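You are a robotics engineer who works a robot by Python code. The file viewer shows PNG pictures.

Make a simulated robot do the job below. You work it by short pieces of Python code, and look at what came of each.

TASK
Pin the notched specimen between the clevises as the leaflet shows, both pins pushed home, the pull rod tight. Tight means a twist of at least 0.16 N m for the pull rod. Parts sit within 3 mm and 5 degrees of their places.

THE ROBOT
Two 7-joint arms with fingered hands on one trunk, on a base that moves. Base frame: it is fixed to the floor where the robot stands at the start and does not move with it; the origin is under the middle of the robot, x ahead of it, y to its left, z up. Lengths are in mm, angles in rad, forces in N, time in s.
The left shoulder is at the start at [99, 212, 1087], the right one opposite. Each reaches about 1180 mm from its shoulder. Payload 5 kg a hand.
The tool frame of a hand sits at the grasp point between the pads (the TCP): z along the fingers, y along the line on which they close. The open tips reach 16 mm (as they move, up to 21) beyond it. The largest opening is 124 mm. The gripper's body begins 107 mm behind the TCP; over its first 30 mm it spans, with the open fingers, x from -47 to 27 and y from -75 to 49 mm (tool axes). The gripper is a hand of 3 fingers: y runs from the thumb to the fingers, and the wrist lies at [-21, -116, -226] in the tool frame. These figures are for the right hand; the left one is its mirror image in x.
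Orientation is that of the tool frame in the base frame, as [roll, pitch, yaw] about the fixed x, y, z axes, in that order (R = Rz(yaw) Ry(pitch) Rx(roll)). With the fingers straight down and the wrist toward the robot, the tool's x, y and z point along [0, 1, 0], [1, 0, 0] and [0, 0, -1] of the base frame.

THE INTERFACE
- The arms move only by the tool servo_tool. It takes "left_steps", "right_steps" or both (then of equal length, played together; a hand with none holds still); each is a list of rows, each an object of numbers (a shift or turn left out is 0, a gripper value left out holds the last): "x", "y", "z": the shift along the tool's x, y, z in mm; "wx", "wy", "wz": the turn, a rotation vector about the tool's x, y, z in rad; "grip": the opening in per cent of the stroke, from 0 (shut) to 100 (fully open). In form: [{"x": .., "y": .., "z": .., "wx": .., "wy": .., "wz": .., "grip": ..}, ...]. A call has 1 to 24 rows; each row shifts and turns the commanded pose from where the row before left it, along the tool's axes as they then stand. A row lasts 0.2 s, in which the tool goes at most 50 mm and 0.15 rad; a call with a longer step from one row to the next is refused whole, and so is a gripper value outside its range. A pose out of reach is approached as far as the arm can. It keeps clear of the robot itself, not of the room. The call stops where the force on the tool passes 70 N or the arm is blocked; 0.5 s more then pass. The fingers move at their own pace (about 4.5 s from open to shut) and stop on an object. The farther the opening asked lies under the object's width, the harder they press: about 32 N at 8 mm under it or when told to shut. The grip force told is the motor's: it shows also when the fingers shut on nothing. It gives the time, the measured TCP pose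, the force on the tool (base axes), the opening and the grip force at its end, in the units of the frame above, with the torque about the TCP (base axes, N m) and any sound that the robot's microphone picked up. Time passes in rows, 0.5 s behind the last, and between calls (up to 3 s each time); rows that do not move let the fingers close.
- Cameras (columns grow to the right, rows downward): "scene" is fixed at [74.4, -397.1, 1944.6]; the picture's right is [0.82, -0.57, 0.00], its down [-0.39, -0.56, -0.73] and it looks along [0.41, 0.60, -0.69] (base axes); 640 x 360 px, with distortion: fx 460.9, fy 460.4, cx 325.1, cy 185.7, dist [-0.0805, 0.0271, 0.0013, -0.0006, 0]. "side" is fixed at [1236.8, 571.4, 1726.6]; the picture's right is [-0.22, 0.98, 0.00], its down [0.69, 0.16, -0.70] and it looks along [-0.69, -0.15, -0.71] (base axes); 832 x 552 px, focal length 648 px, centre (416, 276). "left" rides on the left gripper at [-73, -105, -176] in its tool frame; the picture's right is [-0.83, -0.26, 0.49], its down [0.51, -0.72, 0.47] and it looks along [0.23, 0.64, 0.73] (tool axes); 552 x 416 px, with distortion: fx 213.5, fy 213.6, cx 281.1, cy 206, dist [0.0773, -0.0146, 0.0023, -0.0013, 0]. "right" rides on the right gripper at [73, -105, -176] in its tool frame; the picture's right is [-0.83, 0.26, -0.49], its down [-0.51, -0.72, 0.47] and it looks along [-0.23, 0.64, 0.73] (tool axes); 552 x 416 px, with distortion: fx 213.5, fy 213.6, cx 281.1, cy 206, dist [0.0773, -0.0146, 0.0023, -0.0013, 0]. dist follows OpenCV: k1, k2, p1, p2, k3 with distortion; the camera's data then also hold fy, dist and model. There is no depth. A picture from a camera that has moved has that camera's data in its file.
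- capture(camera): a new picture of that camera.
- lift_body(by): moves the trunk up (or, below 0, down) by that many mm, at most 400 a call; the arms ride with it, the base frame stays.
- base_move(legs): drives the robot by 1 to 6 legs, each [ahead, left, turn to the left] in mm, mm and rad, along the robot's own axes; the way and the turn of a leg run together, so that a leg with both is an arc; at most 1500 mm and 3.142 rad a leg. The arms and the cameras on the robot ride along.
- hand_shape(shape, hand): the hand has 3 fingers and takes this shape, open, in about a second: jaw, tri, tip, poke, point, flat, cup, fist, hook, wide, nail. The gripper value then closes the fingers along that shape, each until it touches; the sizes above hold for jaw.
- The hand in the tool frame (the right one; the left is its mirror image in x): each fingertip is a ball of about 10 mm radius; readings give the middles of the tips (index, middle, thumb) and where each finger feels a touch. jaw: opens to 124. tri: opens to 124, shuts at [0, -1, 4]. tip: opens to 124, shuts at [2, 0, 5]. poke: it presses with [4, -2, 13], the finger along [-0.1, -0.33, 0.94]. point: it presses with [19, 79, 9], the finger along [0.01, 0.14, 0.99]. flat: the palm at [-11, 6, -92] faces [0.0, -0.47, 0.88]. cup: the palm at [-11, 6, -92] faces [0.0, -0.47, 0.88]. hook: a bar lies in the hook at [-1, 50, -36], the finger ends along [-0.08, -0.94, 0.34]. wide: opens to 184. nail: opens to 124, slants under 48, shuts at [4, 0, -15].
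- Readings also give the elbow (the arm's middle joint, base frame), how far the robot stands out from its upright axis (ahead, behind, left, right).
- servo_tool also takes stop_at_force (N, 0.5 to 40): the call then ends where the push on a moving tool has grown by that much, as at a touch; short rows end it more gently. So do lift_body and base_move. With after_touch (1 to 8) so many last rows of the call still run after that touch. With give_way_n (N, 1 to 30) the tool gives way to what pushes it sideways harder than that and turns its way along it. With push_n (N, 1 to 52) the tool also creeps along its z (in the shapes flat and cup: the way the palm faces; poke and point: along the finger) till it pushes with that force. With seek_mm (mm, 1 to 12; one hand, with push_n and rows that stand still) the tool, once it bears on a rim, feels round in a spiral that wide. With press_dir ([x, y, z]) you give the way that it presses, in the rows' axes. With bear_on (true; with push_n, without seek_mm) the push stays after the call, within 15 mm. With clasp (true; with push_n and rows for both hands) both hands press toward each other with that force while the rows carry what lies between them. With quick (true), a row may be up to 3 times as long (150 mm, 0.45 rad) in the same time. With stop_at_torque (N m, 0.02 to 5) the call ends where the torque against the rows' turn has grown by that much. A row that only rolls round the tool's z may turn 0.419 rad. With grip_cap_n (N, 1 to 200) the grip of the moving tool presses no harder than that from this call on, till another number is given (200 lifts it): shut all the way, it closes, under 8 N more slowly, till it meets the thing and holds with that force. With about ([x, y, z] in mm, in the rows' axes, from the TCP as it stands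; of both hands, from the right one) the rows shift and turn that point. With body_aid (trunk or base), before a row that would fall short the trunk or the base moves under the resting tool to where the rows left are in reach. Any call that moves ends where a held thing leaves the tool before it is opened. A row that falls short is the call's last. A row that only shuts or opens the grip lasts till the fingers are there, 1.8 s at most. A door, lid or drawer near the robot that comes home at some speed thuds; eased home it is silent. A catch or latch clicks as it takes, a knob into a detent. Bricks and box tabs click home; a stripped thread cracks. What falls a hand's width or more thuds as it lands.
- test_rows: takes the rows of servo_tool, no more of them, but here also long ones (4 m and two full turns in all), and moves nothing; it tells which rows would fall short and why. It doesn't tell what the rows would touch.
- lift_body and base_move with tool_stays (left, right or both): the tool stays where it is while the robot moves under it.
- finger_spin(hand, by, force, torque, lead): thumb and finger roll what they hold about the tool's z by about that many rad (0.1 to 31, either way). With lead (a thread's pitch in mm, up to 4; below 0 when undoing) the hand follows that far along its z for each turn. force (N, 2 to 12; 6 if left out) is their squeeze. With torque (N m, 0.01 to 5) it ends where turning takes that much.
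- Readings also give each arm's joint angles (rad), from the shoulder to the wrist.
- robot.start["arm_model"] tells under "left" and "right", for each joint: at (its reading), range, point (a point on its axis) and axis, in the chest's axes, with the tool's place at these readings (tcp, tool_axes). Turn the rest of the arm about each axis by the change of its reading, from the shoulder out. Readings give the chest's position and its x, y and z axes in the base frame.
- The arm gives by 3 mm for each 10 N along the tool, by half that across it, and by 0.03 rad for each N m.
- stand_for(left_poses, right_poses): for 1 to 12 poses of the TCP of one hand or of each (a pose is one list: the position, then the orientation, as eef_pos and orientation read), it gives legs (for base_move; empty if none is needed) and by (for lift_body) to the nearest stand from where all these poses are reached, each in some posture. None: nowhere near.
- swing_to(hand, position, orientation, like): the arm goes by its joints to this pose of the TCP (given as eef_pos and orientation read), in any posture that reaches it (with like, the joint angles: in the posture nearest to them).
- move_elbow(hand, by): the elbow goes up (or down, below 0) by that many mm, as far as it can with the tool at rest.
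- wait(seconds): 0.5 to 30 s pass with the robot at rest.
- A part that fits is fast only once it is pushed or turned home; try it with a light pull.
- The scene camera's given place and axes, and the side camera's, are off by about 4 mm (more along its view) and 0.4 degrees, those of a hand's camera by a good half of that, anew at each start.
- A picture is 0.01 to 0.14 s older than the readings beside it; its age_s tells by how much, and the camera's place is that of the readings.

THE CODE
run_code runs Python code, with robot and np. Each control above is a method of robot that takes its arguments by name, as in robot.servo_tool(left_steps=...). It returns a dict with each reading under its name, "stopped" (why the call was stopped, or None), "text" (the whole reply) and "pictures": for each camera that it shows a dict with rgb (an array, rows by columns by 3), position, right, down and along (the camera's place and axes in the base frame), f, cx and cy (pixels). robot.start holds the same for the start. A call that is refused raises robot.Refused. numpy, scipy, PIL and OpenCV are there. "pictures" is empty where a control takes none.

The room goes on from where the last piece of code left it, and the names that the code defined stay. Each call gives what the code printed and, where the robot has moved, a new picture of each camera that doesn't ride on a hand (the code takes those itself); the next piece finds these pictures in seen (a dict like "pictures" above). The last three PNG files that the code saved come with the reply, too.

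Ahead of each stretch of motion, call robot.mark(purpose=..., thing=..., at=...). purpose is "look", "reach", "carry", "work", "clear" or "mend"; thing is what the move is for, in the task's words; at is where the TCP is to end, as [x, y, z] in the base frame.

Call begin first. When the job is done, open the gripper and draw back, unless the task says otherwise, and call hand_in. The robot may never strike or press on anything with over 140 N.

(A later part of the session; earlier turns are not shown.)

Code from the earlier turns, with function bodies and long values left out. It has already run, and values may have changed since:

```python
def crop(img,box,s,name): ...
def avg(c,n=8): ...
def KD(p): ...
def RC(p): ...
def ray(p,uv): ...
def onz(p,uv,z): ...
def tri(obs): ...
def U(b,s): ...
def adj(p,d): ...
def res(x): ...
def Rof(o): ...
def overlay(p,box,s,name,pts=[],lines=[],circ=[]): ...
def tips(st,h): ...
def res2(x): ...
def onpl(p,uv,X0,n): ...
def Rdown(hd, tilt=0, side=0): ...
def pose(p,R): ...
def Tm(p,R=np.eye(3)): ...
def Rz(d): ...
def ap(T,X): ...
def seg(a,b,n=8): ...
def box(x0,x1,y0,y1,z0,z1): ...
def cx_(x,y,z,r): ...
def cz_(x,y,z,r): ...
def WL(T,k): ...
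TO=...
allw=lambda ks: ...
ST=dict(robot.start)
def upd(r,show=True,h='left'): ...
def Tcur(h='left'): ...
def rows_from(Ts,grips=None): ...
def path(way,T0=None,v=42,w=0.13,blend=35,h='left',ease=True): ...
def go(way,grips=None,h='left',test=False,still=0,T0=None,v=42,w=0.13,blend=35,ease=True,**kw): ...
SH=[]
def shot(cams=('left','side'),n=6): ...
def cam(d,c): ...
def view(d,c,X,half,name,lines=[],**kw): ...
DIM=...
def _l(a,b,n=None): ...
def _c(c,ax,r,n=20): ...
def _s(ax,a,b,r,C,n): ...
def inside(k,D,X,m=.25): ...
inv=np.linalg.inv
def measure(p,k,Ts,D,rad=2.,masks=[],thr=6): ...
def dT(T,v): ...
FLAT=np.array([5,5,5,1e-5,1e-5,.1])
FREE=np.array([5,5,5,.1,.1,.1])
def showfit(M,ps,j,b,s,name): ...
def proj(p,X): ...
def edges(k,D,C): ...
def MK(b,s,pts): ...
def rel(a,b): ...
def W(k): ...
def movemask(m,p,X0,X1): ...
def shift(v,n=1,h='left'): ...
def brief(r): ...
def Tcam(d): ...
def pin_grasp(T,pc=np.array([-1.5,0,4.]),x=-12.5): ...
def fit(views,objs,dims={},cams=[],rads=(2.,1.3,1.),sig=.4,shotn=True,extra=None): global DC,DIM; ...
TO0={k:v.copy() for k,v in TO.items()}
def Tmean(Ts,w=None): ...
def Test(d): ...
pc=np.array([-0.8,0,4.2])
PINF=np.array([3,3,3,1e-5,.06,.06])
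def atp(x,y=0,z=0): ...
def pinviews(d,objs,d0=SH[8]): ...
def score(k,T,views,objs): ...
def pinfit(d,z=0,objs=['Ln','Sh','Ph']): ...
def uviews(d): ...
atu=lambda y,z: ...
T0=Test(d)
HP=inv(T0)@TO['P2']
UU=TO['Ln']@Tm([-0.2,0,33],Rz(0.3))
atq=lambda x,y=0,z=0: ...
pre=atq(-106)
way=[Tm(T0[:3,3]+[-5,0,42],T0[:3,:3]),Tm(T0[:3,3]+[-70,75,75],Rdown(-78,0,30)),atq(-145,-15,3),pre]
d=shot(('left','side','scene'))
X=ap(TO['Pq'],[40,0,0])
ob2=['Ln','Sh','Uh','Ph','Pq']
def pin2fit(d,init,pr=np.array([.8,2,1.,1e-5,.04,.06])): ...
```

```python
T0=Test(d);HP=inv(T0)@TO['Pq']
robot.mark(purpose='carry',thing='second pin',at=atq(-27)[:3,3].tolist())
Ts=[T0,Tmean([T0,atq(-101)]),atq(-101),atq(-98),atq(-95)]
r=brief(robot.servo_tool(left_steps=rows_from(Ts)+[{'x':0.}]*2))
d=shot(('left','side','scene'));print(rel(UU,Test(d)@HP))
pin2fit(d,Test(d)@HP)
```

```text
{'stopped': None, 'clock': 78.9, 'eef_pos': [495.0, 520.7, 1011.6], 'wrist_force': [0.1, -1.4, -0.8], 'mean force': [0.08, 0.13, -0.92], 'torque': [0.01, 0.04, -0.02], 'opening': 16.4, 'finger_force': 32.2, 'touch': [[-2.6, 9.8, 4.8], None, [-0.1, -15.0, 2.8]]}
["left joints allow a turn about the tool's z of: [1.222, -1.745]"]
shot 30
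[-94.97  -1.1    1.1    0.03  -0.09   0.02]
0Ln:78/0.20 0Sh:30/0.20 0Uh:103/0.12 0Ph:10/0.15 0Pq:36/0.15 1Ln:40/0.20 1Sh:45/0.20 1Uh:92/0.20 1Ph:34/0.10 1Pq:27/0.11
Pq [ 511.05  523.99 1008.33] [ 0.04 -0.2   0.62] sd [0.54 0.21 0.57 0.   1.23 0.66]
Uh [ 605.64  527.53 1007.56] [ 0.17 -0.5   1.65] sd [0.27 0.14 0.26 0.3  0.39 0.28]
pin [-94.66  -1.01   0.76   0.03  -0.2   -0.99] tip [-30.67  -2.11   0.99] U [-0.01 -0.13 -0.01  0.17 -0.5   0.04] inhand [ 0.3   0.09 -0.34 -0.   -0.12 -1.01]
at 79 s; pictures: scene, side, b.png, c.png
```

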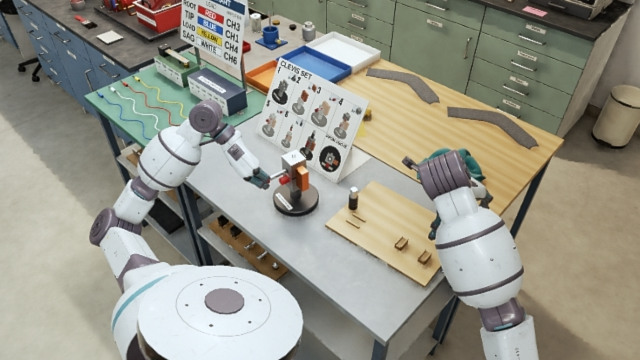

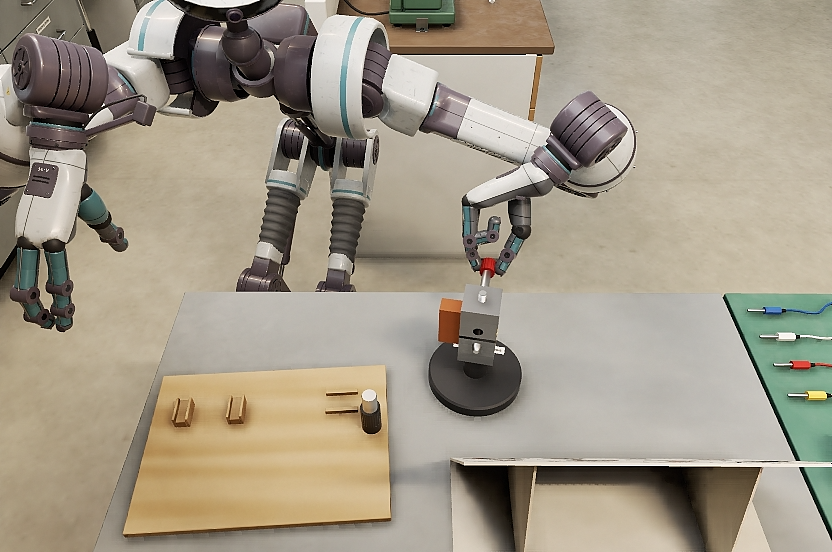

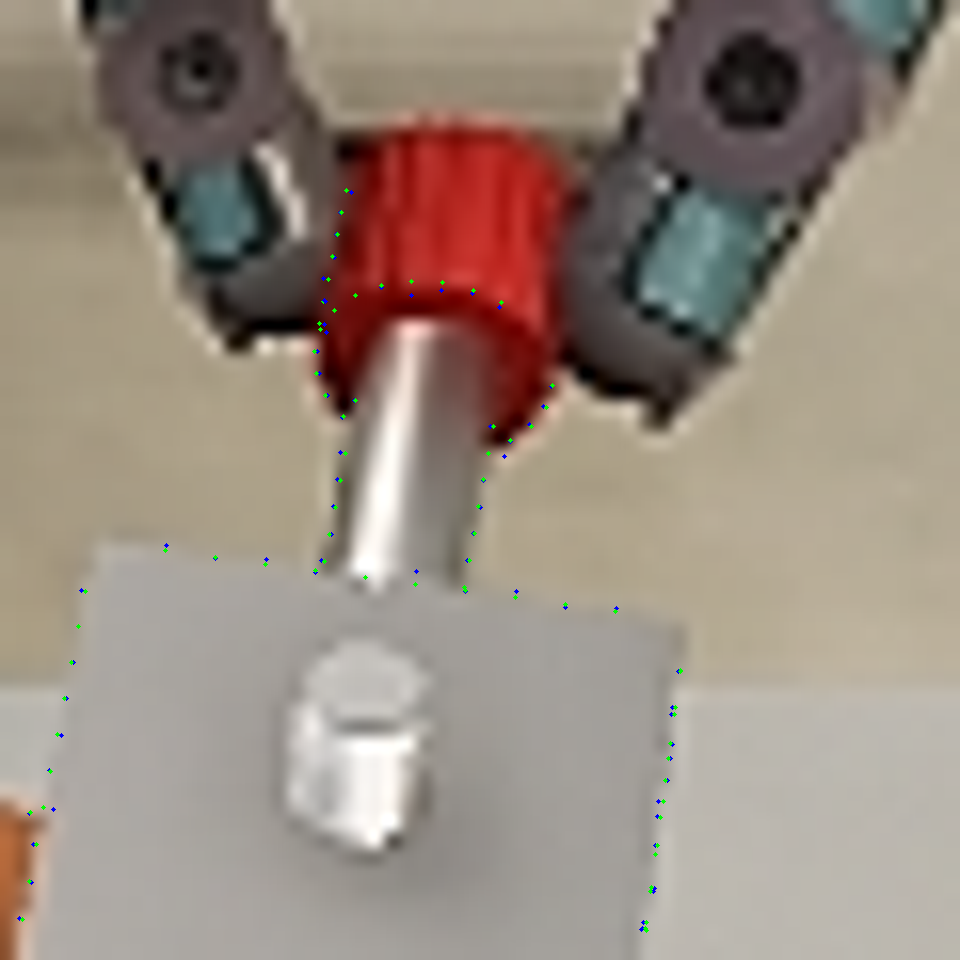

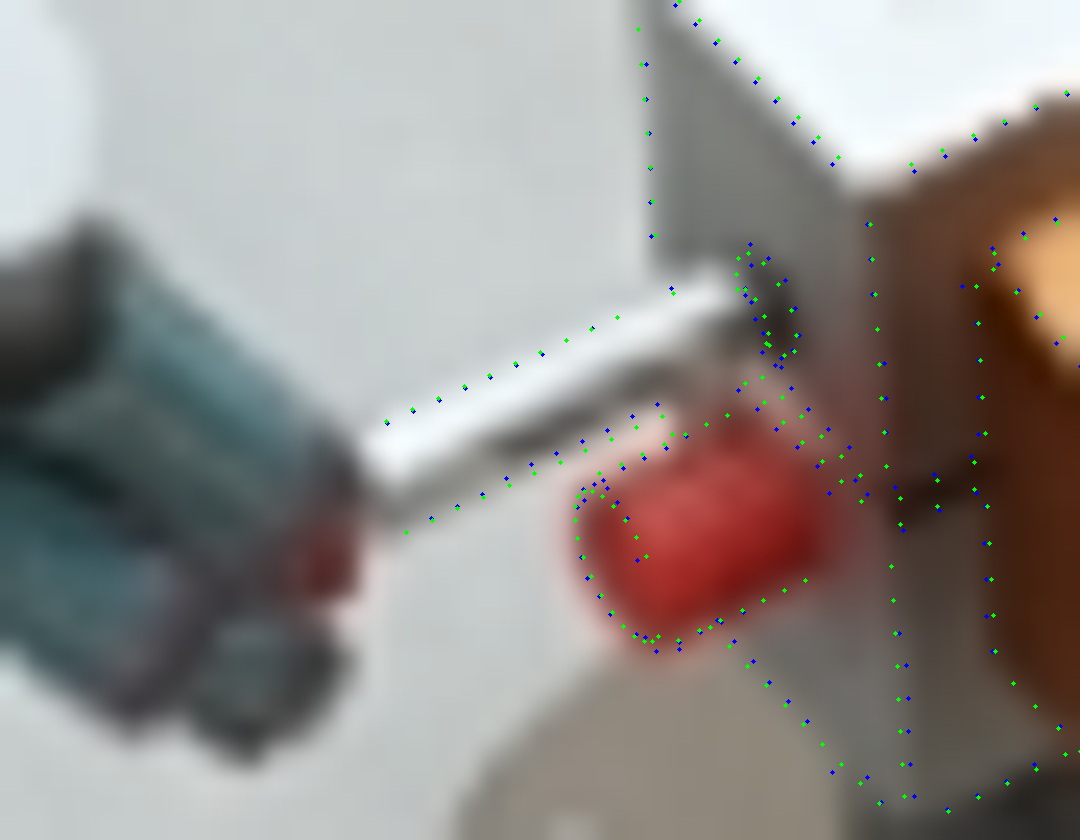

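```python
RU=UU[:3,:3]
robot.mark(purpose='work',thing='second pin',at=atq(-27)[:3,3].tolist())
r=brief(robot.servo_tool(left_steps=shift(RU@[1.5,0.9,-0.8])+shift(RU@[7,0,0],3)+shift(RU@[54,-0.3,0.2],12),stop_at_force=6))
if not r['stopped']:
    r=brief(robot.servo_tool(left_steps=shift(RU@[11,0,0],5)+[{'x':0.}]*2,stop_at_force=18))
d=shot(('left','side','scene'));print(rel(UU,Test(d)@HP))
TO['Pq']=UU@Tm([-27,0,0])
X=UU[:3,3]
view(d,'left',X,100,'a.png',lines=allw(['Pq','Uh','Ph']))
view(d,'side',X,50,'b.png')
view(d,'scene',X,40,'c.png')
```

```text
{'stopped': None, 'clock': 82.6, 'eef_pos': [557.7, 522.6, 1010.8], 'wrist_force': [-2.6, 2.2, -0.5], 'torque': [-0.03, 0.01, 0.04], 'opening': 16.4, 'finger_force': 32.0, 'touch': [[-3.1, 9.1, 4.4], None, [0.1, -14.8, 2.8]]}
["left joints allow a turn about the tool's z of: [2.094, -3.84]"]
{'stopped': None, 'clock': 84.4, 'eef_pos': [564.9, 521.8, 1010.9], 'wrist_force': [-10.0, 2.9, 0.7], 'mean force': [-10.01, 2.47, -0.59], 'torque': [0.01, 0.03, 0.02], 'opening': 16.8, 'finger_force': 32.2, 'touch': [[-3.4, 8.4, 5.5], None, [-1.9, -14.6, 2.3]]}
["left joints allow a turn about the tool's z of: [1.92, -3.84]"]
shot 31
[-24.48  -1.63  -0.2    0.01  -0.    -0.34]
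a.png left (168, 196, 368, 356) 6
b.png side (430, 278, 530, 358) 12
c.png scene (254, 135, 334, 199) 15
at 84 s; pictures: scene, side, a.png, b.png, c.png
```

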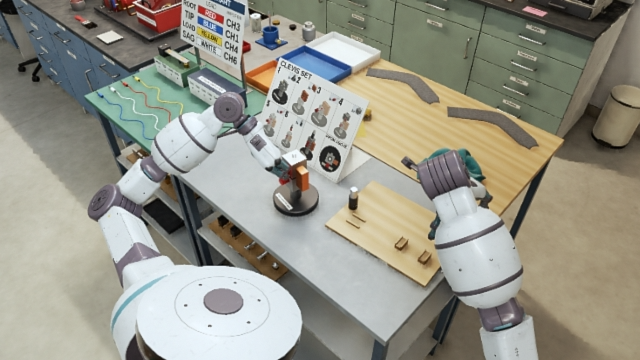

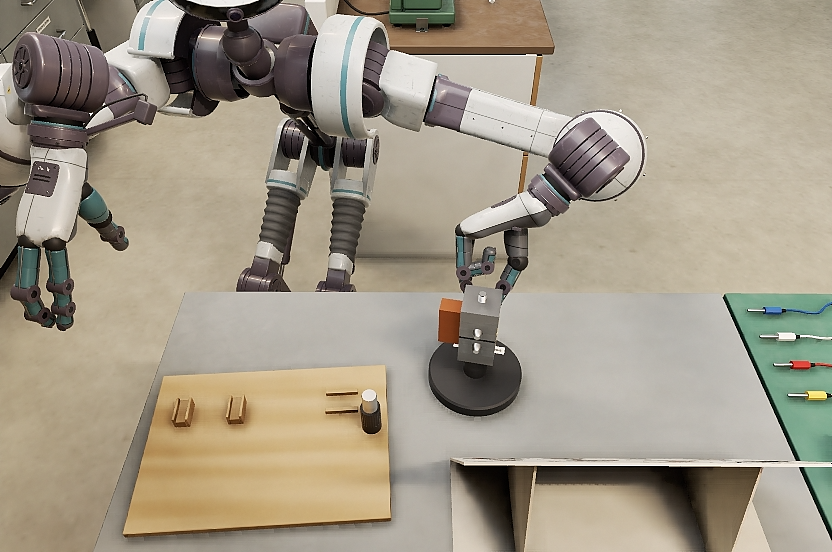

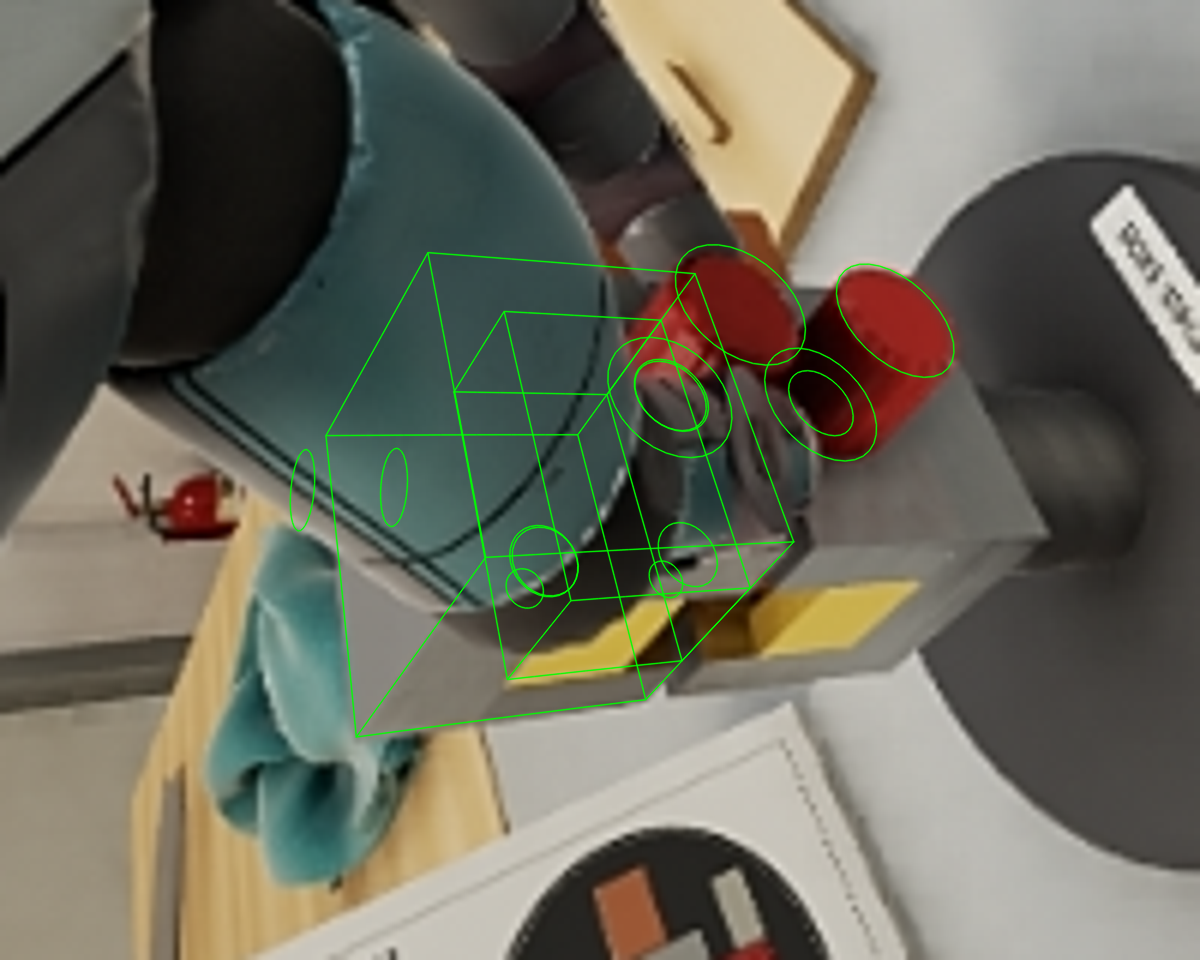

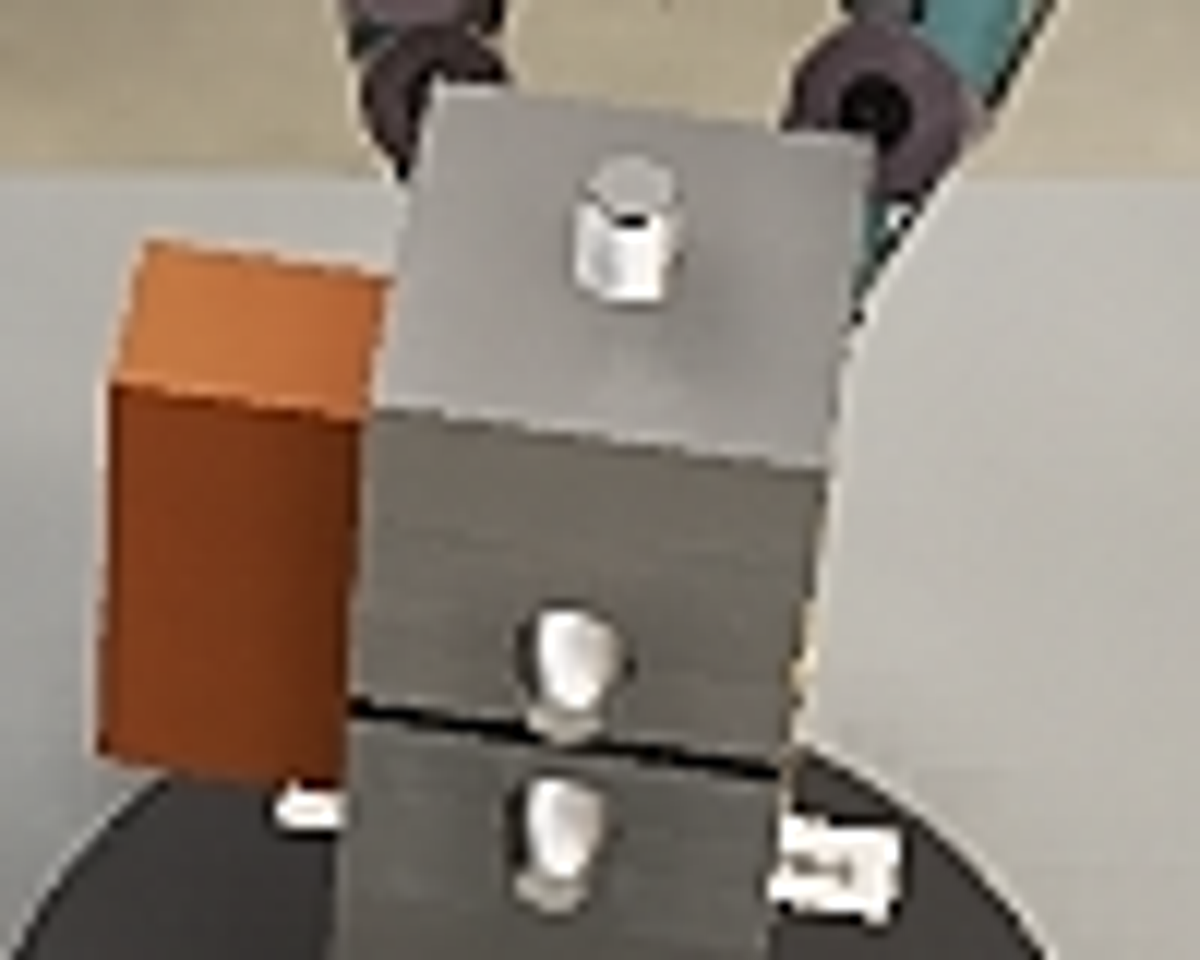

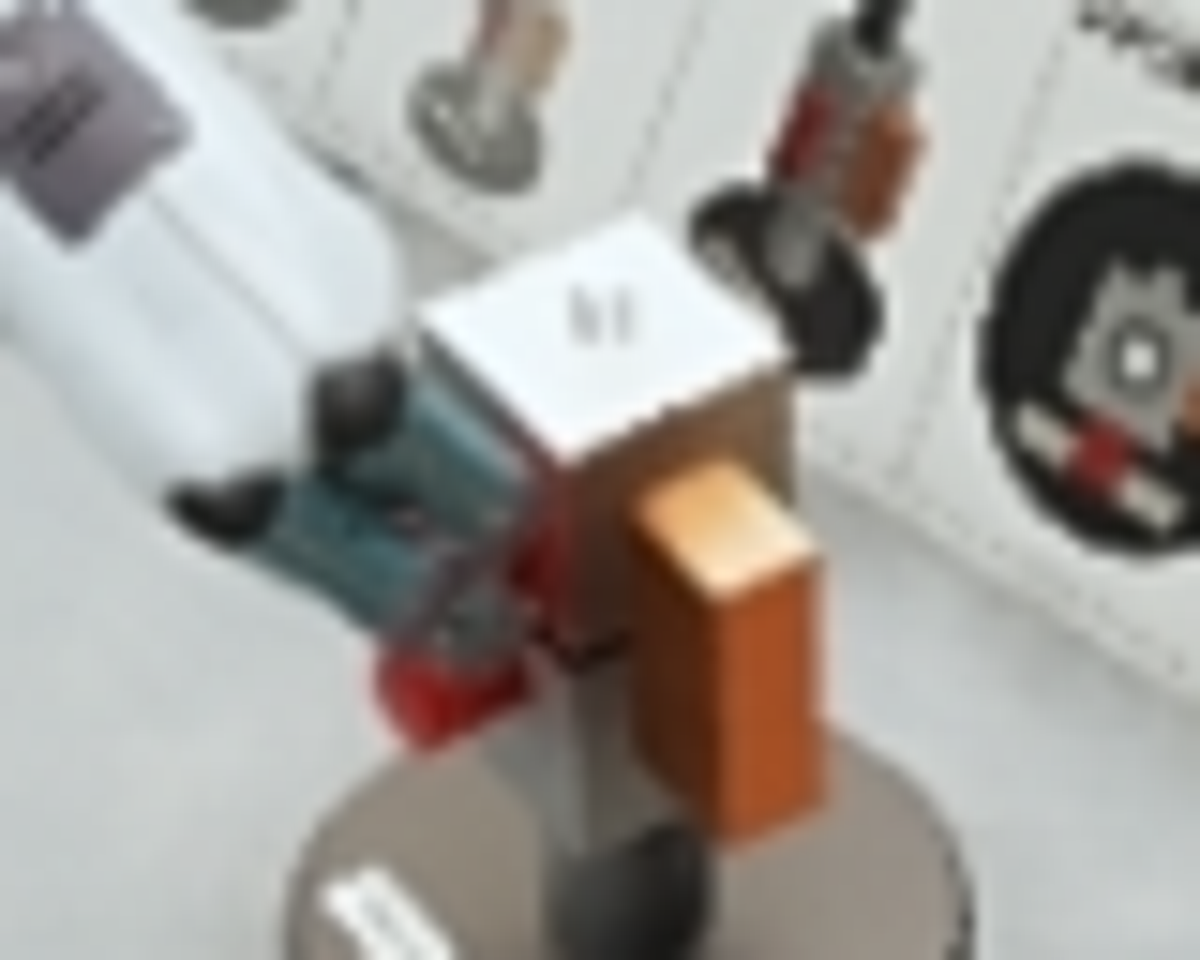

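```python
T0=Test(d)
Rr=Rdown(-30);G=Tm(TO['R'][:3,3]+[0,0,65]-Rr@pc,Rr);pre=Tm([0,0,36])@G
w1=Tm(T0[:3,3]+[-22,0,35],T0[:3,:3]);w2=Tm([555,470,1108],Rdown(-80,0,22));w3=Tm(G[:3,3]+[-8,4,110],Rr)
rows=rows_from(path([w1,w2,w3,pre],T0=T0,v=38))
print(len(rows),robot.test_rows(left_steps=rows)['text'])
robot.mark(purpose='clear',thing='second pin',at=w1[:3,3].tolist())
r=brief(robot.servo_tool(left_steps=shift(RU@[-2.5,0.5,0])+[{'grip':42/1.24}]+rows[:3]))
robot.mark(purpose='reach',thing='pull rod',at=G[:3,3].tolist())
r=brief(robot.servo_tool(left_steps=rows[3:]+[{'x':0.}]))
d=shot(('left','side','scene'));print(rel(pre,Test(d)),ST['left_fingertips'])
M,ps=fit([(d['side'],'side',ob2),(d['scene'],'scene',ob2)],{'Ln':FLAT,'Sh':FREE,'Uh':FREE,'Ph':PINF*[1,.1,.1,1,.05,.05],'Pq':PINF*[1,.1,.1,1,.05,.05]},rads=(1.5,1.2,1))
for k in ob2[1:]: print(k,rel(TO['Ln'],TO[k]))
view(d,'left',G[:3,3],100,'a.png',lines=allw(['R']))
view(d,'side',G[:3,3]+[-50,50,0],100,'b.png',circ=[(t,7) for t in tips(ST,'left')],lines=allw(['R']))
view(d,'scene',UU[:3,3],40,'c.png')
```

```text
15 every row is in reach
left fingertips at the last pose, as now bent (base frame): [[750.0, 383.0, 972.0], [743.0, 404.0, 1048.0], [719.0, 402.0, 974.0]]
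{'stopped': None, 'clock': 87.0, 'eef_pos': [550.3, 500.1, 1071.8], 'wrist_force': [0.4, 0.3, 0.9], 'torque': [-0.03, 0.02, -0.03], 'opening': 43.1, 'finger_force': 0.1}
["left joints allow a turn about the tool's z of: [2.094, -2.967]"]
{'stopped': None, 'clock': 89.8, 'eef_pos': [737.4, 391.5, 976.5], 'wrist_force': [0.8, 0.0, 0.6], 'torque': [-0.01, 0.0, 0.0], 'opening': 43.1, 'finger_force': 0.1}
["left joints allow a turn about the tool's z of: [2.967, -2.967]"]
shot 32
[ 1.38  0.06  0.81 -0.17 -0.17 -0.26] [[-1.0, 31.2, 5.6], [12.1, -3.7, -56.7], [-0.5, -32.5, 4.2]]
0Ln:78/0.18 0Sh:30/0.15 0Uh:98/0.15 0Ph:10/0.15 0Pq:10/0.11 1Ln:37/0.20 1Sh:45/0.10 1Uh:79/0.20 1Ph:29/0.13 1Pq:41/0.21
Ln [605.92 527.49 974.51] [ 0.   -0.    1.86] sd [0.32 0.14 0.43 0.   0.   0.32]
Sh [607.09 528.17 974.62] [ 0.36 -0.11  0.22] sd [0.93 0.4  0.59 0.6  0.5  1.  ]
Uh [ 607.31  527.5  1007.69] [-0.18 -0.41  1.17] sd [0.31 0.15 0.28 0.32 0.44 0.3 ]
Ph [579.87 527.12 974.54] [-0.   -0.02  1.22] sd [0.4  0.24 0.26 0.   0.17 0.16]
Pq [ 580.04  527.03 1007.57] [0.   0.02 1.62] sd [0.37 0.24 0.25 0.   0.17 0.16]
Sh [ 1.2   0.64  0.12  0.36 -0.11 -1.63]
Uh [ 1.39 -0.03 33.18 -0.18 -0.4  -0.69]
Ph [-26.05   0.48   0.03  -0.    -0.02  -0.64]
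Pq [-25.87   0.38  33.06   0.     0.02  -0.24]
a.png left (198, 179, 398, 339) 6
b.png side (311, 298, 511, 458) 6
c.png scene (254, 135, 334, 199) 15
at 90 s; pictures: scene, side, a.png, b.png, c.png
```

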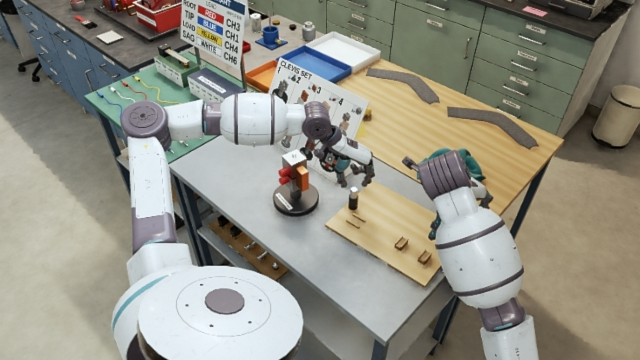

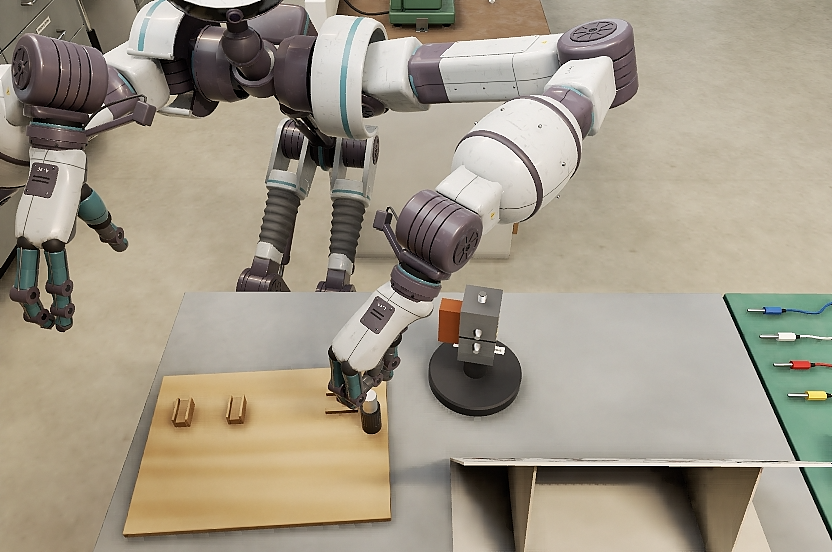

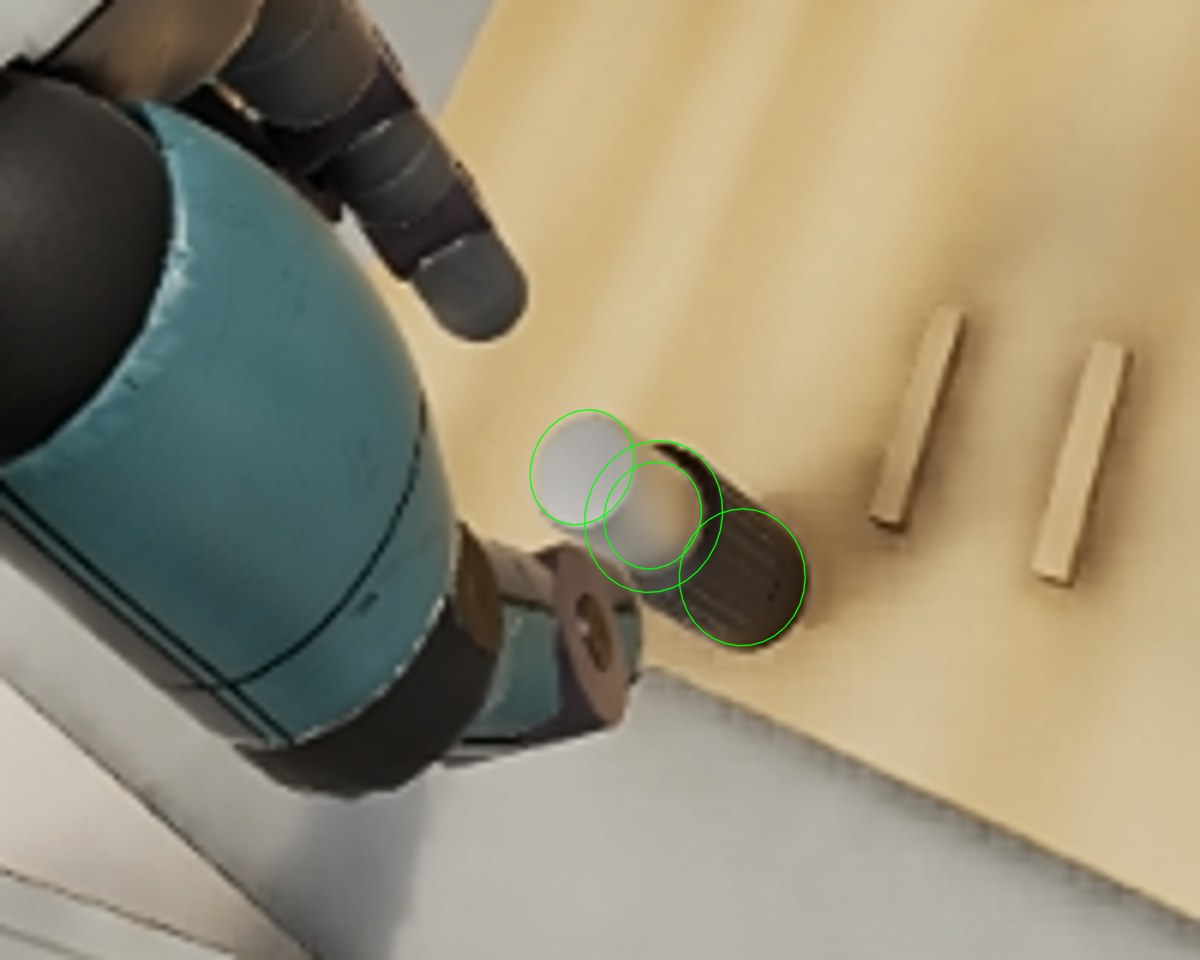

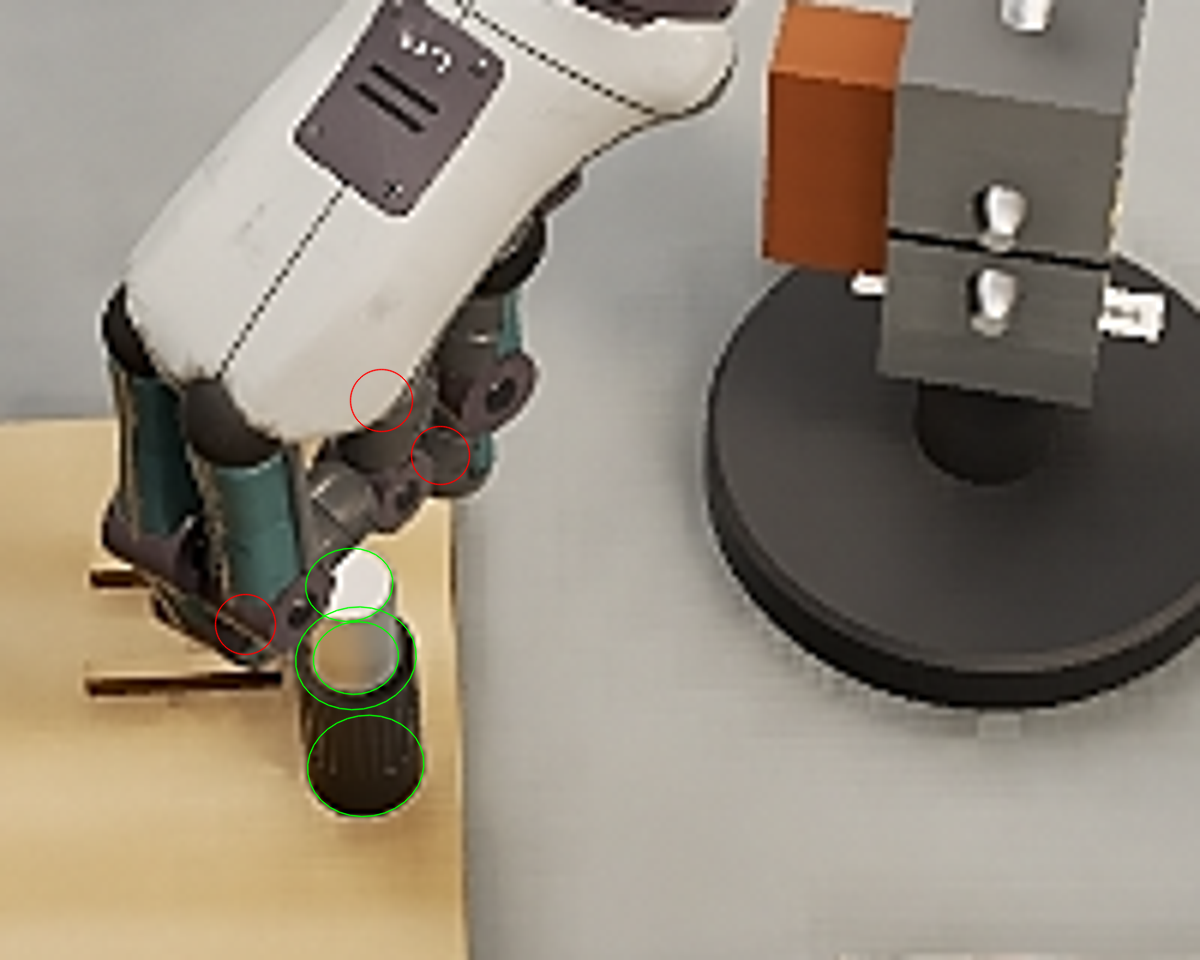

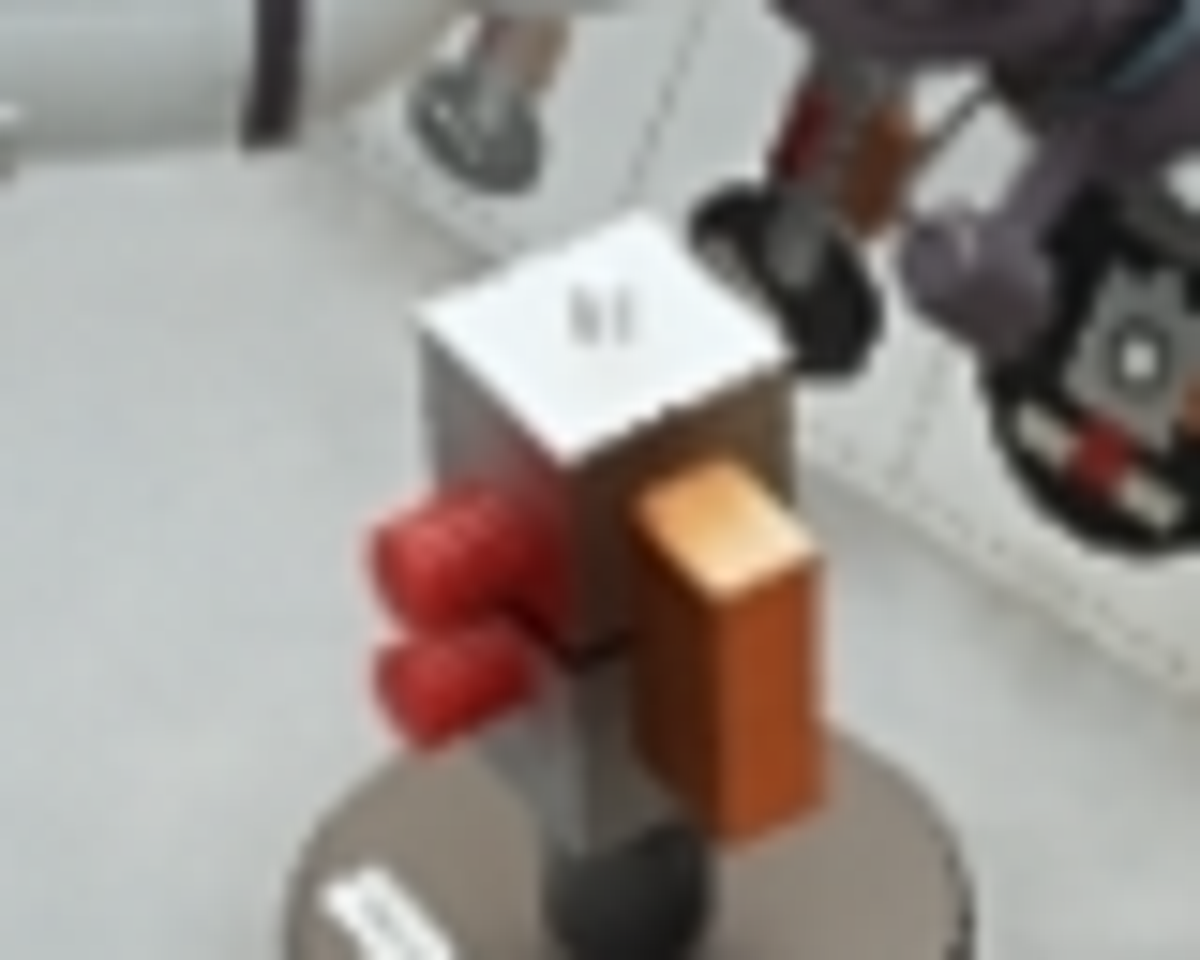

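```python
T0=Tmean([Test(d),pre],[4,1])
robot.mark(purpose='reach',thing='pull rod',at=G[:3,3].tolist())
r=brief(robot.servo_tool(left_steps=rows_from(path([G],T0=T0,v=20),{0:31})))
d=shot(('left',),n=3);e=rel(G,Test(d));print(e)
rows=[{'grip':0.}]
if np.hypot(e[0],e[1])>1.5: rows=[{'x':-0.6*e[0],'y':-0.6*e[1]}]+rows
r=brief(robot.servo_tool(left_steps=rows))
d=shot(('left','side','scene'));print(rel(G,Test(d)),ST['left_fingertips'])
view(d,'left',G[:3,3]-[0,0,20],60,'a.png',lines=allw(['R']))
view(d,'side',G[:3,3],60,'b.png',lines=allw(['R']))
```

```text
{'stopped': None, 'clock': 91.1, 'eef_pos': [737.3, 392.6, 943.3], 'wrist_force': [-0.7, 0.2, -1.3], 'torque': [-0.03, -0.01, -0.02], 'opening': 26.6, 'finger_force': 0.2}
["left joints allow a turn about the tool's z of: [2.967, -2.967]"]
shot 33
[ 2.12  0.28 -2.25 -0.28 -0.13 -0.21]
{'stopped': None, 'clock': 92.6, 'eef_pos': [735.8, 392.1, 941.7], 'wrist_force': [-0.1, 0.1, -0.1], 'torque': [-0.02, -0.01, -0.01], 'opening': 13.1, 'finger_force': 32.5, 'touch': [[-1.8, 10.1, 4.6], None, [0.7, -11.6, 3.0]]}
["left joints allow a turn about the tool's z of: [2.967, -2.967]"]
shot 34
[ 1.04 -1.08 -0.05 -0.22 -0.08  0.26] [[-3.3, 16.1, 4.7], [12.6, -4.6, -63.0], [0.6, -18.8, 3.0]]
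a.png left (231, 206, 351, 302) 10
b.png side (309, 351, 429, 447) 10
at 93 s; pictures: scene, side, a.png, b.png
```

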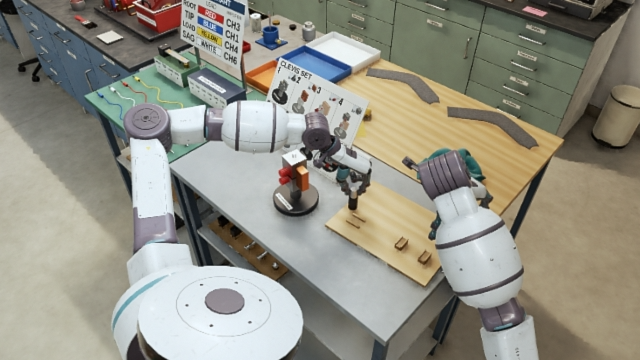

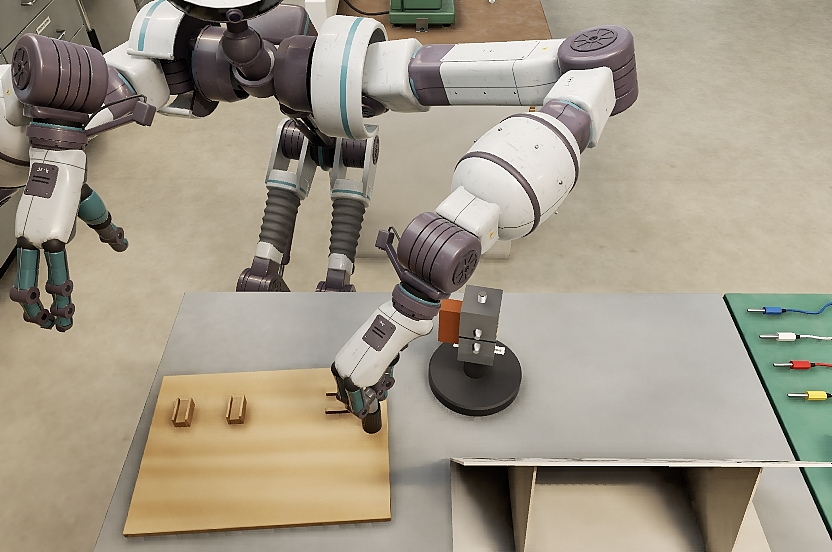

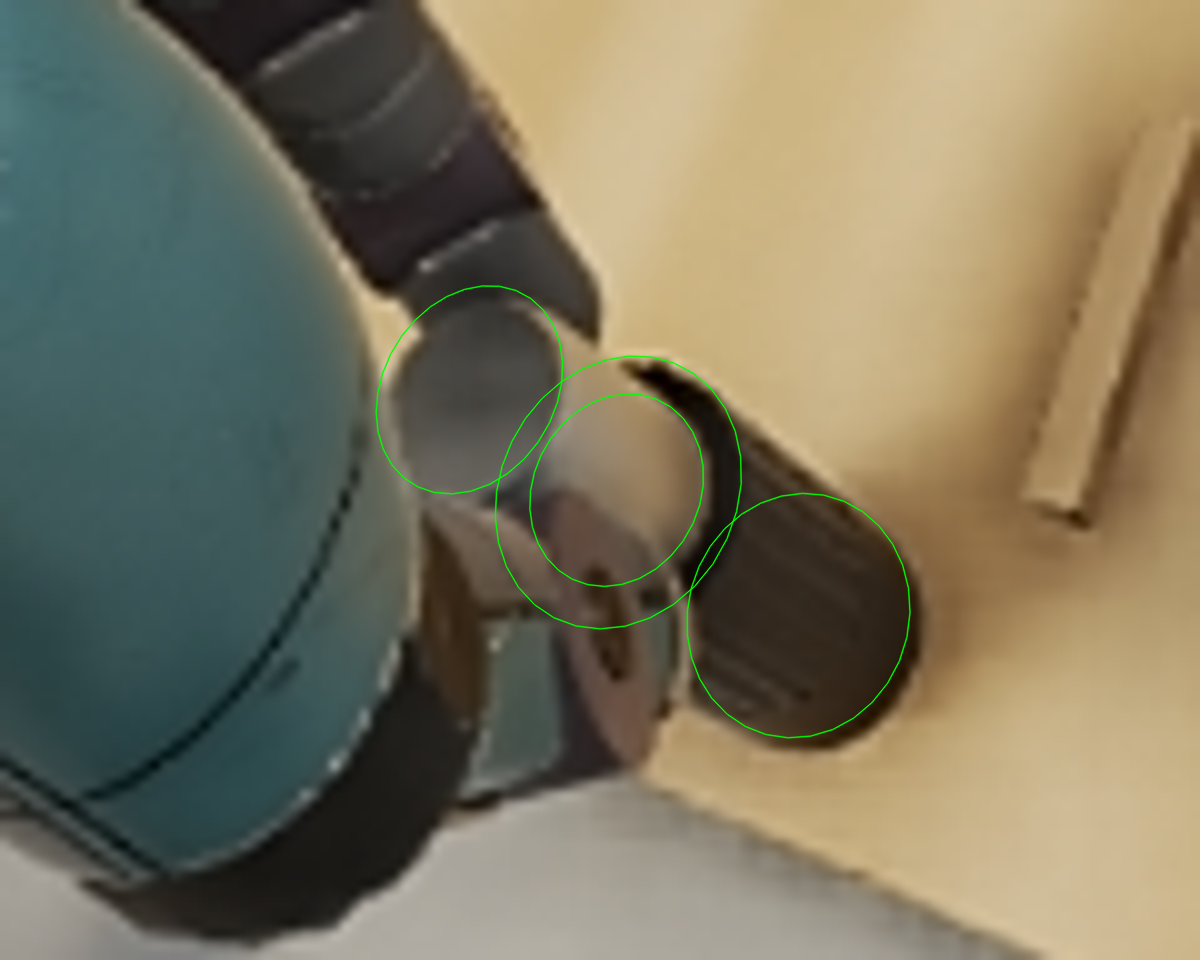

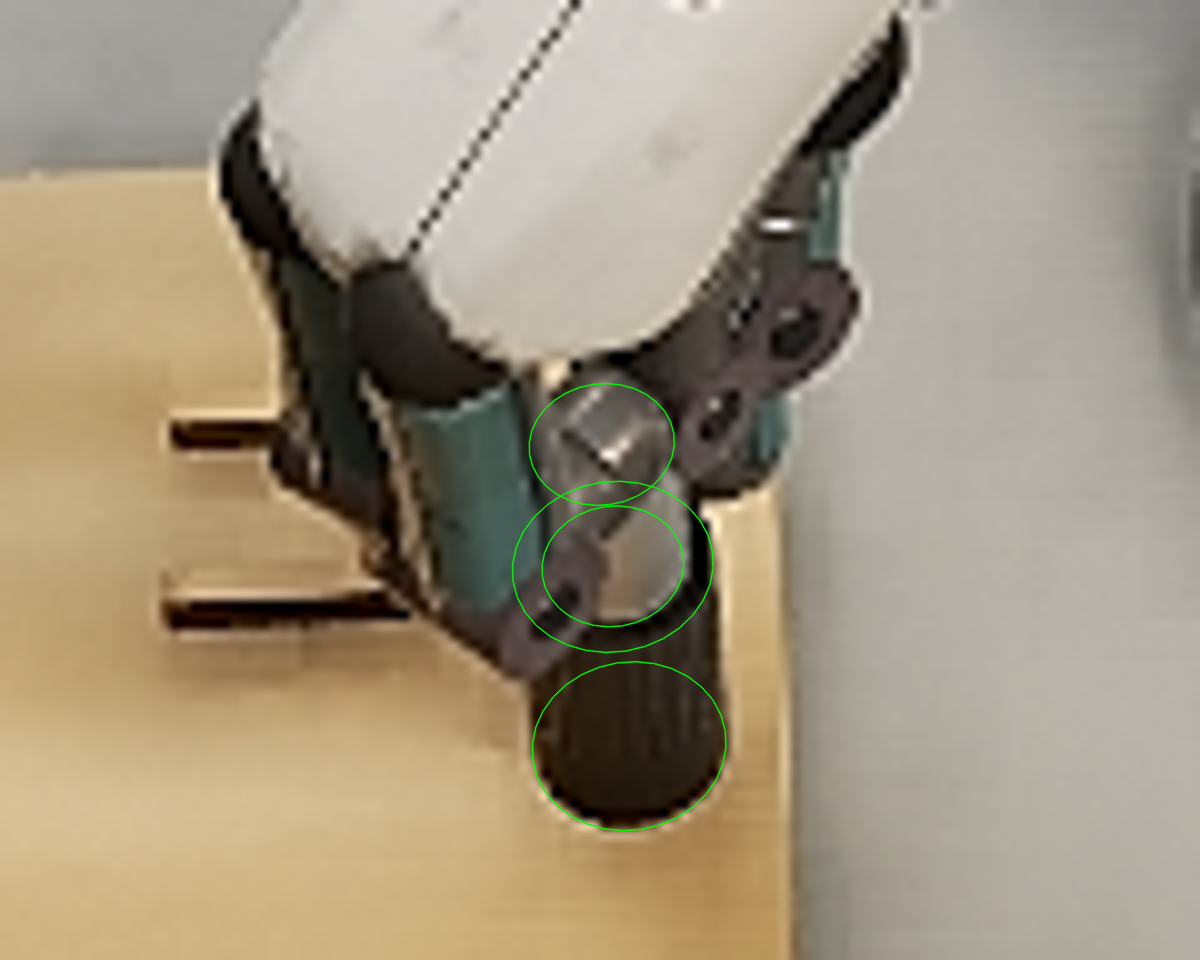

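```python
T0=Test(d);HR=inv(T0)@TO['R'];SB=ap(TO['Uh'],[0,0,DIM['ut']]);print(SB)
hov=Tm(SB+[0,0,23],Rz(45))@inv(HR)
way=[Tm([0,0,50])@T0,Tm(T0[:3,3]+[-35,40,215],Rdown(-5)),Tm([0,0,35])@hov,hov]
go(way,T0=T0,test=True)
robot.mark(purpose='carry',thing='pull rod',at=(hov[:3,3]-[0,0,12]).tolist())
go(way,T0=T0,v=38,still=3)
```

```text
[ 607.03  527.62 1047.35]
12 every row is in reach
left fingertips at the last pose, as now bent (base frame): [[622.0, 527.0, 1136.0], [597.0, 537.0, 1204.0], [588.0, 522.0, 1137.0]]
clock: 95.9
left_eef_pos: [603.9, 525.3, 1139.0]
left_orientation: [3.136, -0.005, 1.829]
left_wrist_force: [1.2, 0.8, -3.1]
left_mean force: [-0.13, -0.08, -3.46]
left_torque: [0.01, -0.01, 0.03]
left_opening: 12.9
left_finger_force: 32.0
left_shape: tip
left_fingertips: [[-3.3, 16.1, 4.7], [12.4, -2.4, -71.5], [0.4, -17.9, 3.3]]
left_touch: [[-3.0, 10.4, 5.0], -, [-1.3, -11.2, 3.3]]
left_joint angles: [0.7, 1.712, 0.471, 1.981, 1.497, -1.508, 0.695]
left_elbow: [125.8, 682.7, 1170.2]
left joints allow a turn about the tool's z of: [3.142, -2.618]
chest position: [82.7, -0.5, 1098.3]
at 96 s; pictures: scene, side
```

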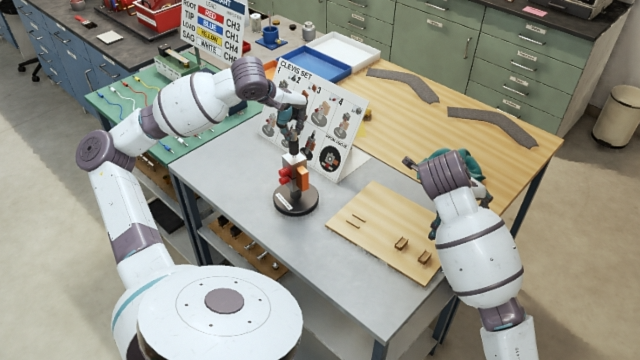

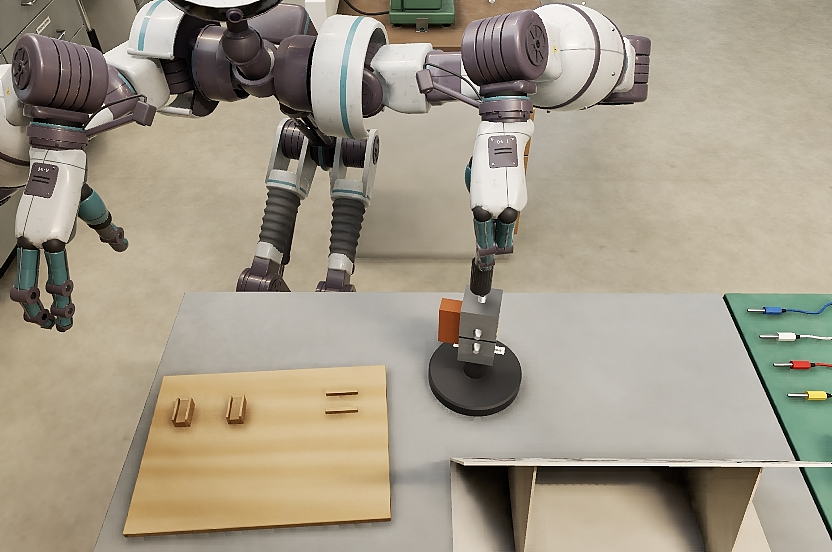

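```python
d=shot(('left','side','scene'));print(rel(hov,Test(d)))
TO['Rh']=Test(d)@HR;X=TO['Rh'][:3,3]
view(d,'left',X,80,'a.png',lines=allw(['Rh','Uh']))
view(d,'side',X,50,'b.png',lines=allw(['Rh']))
view(d,'scene',X,30,'c.png',lines=allw(['Rh']))
p=cam(SH[6],'left');u=U((250,180),5);print('stud top',ap(inv(TO0['U']),onpl(p,u(110,836),TO0['U'][:3,3],TO0['U'][:3,1])),[ap(inv(TO0['U']),onpl(p,u(150,y),TO0['U'][:3,3],TO0['U'][:3,1])) for y in(793,870)])
```

```text
shot 35
[-2.17 -2.23 -0.36 -0.08  0.42 -0.17]
a.png left (231, 203, 391, 331) 8
b.png side (432, 248, 532, 328) 12
c.png scene (263, 127, 323, 175) 20
stud top [-0.28  0.   52.25] [array([ 5.06,  0.  , 43.86]), array([-6.86,  0.  , 43.53])]
at 96 s; pictures: a.png, b.png, c.png
```

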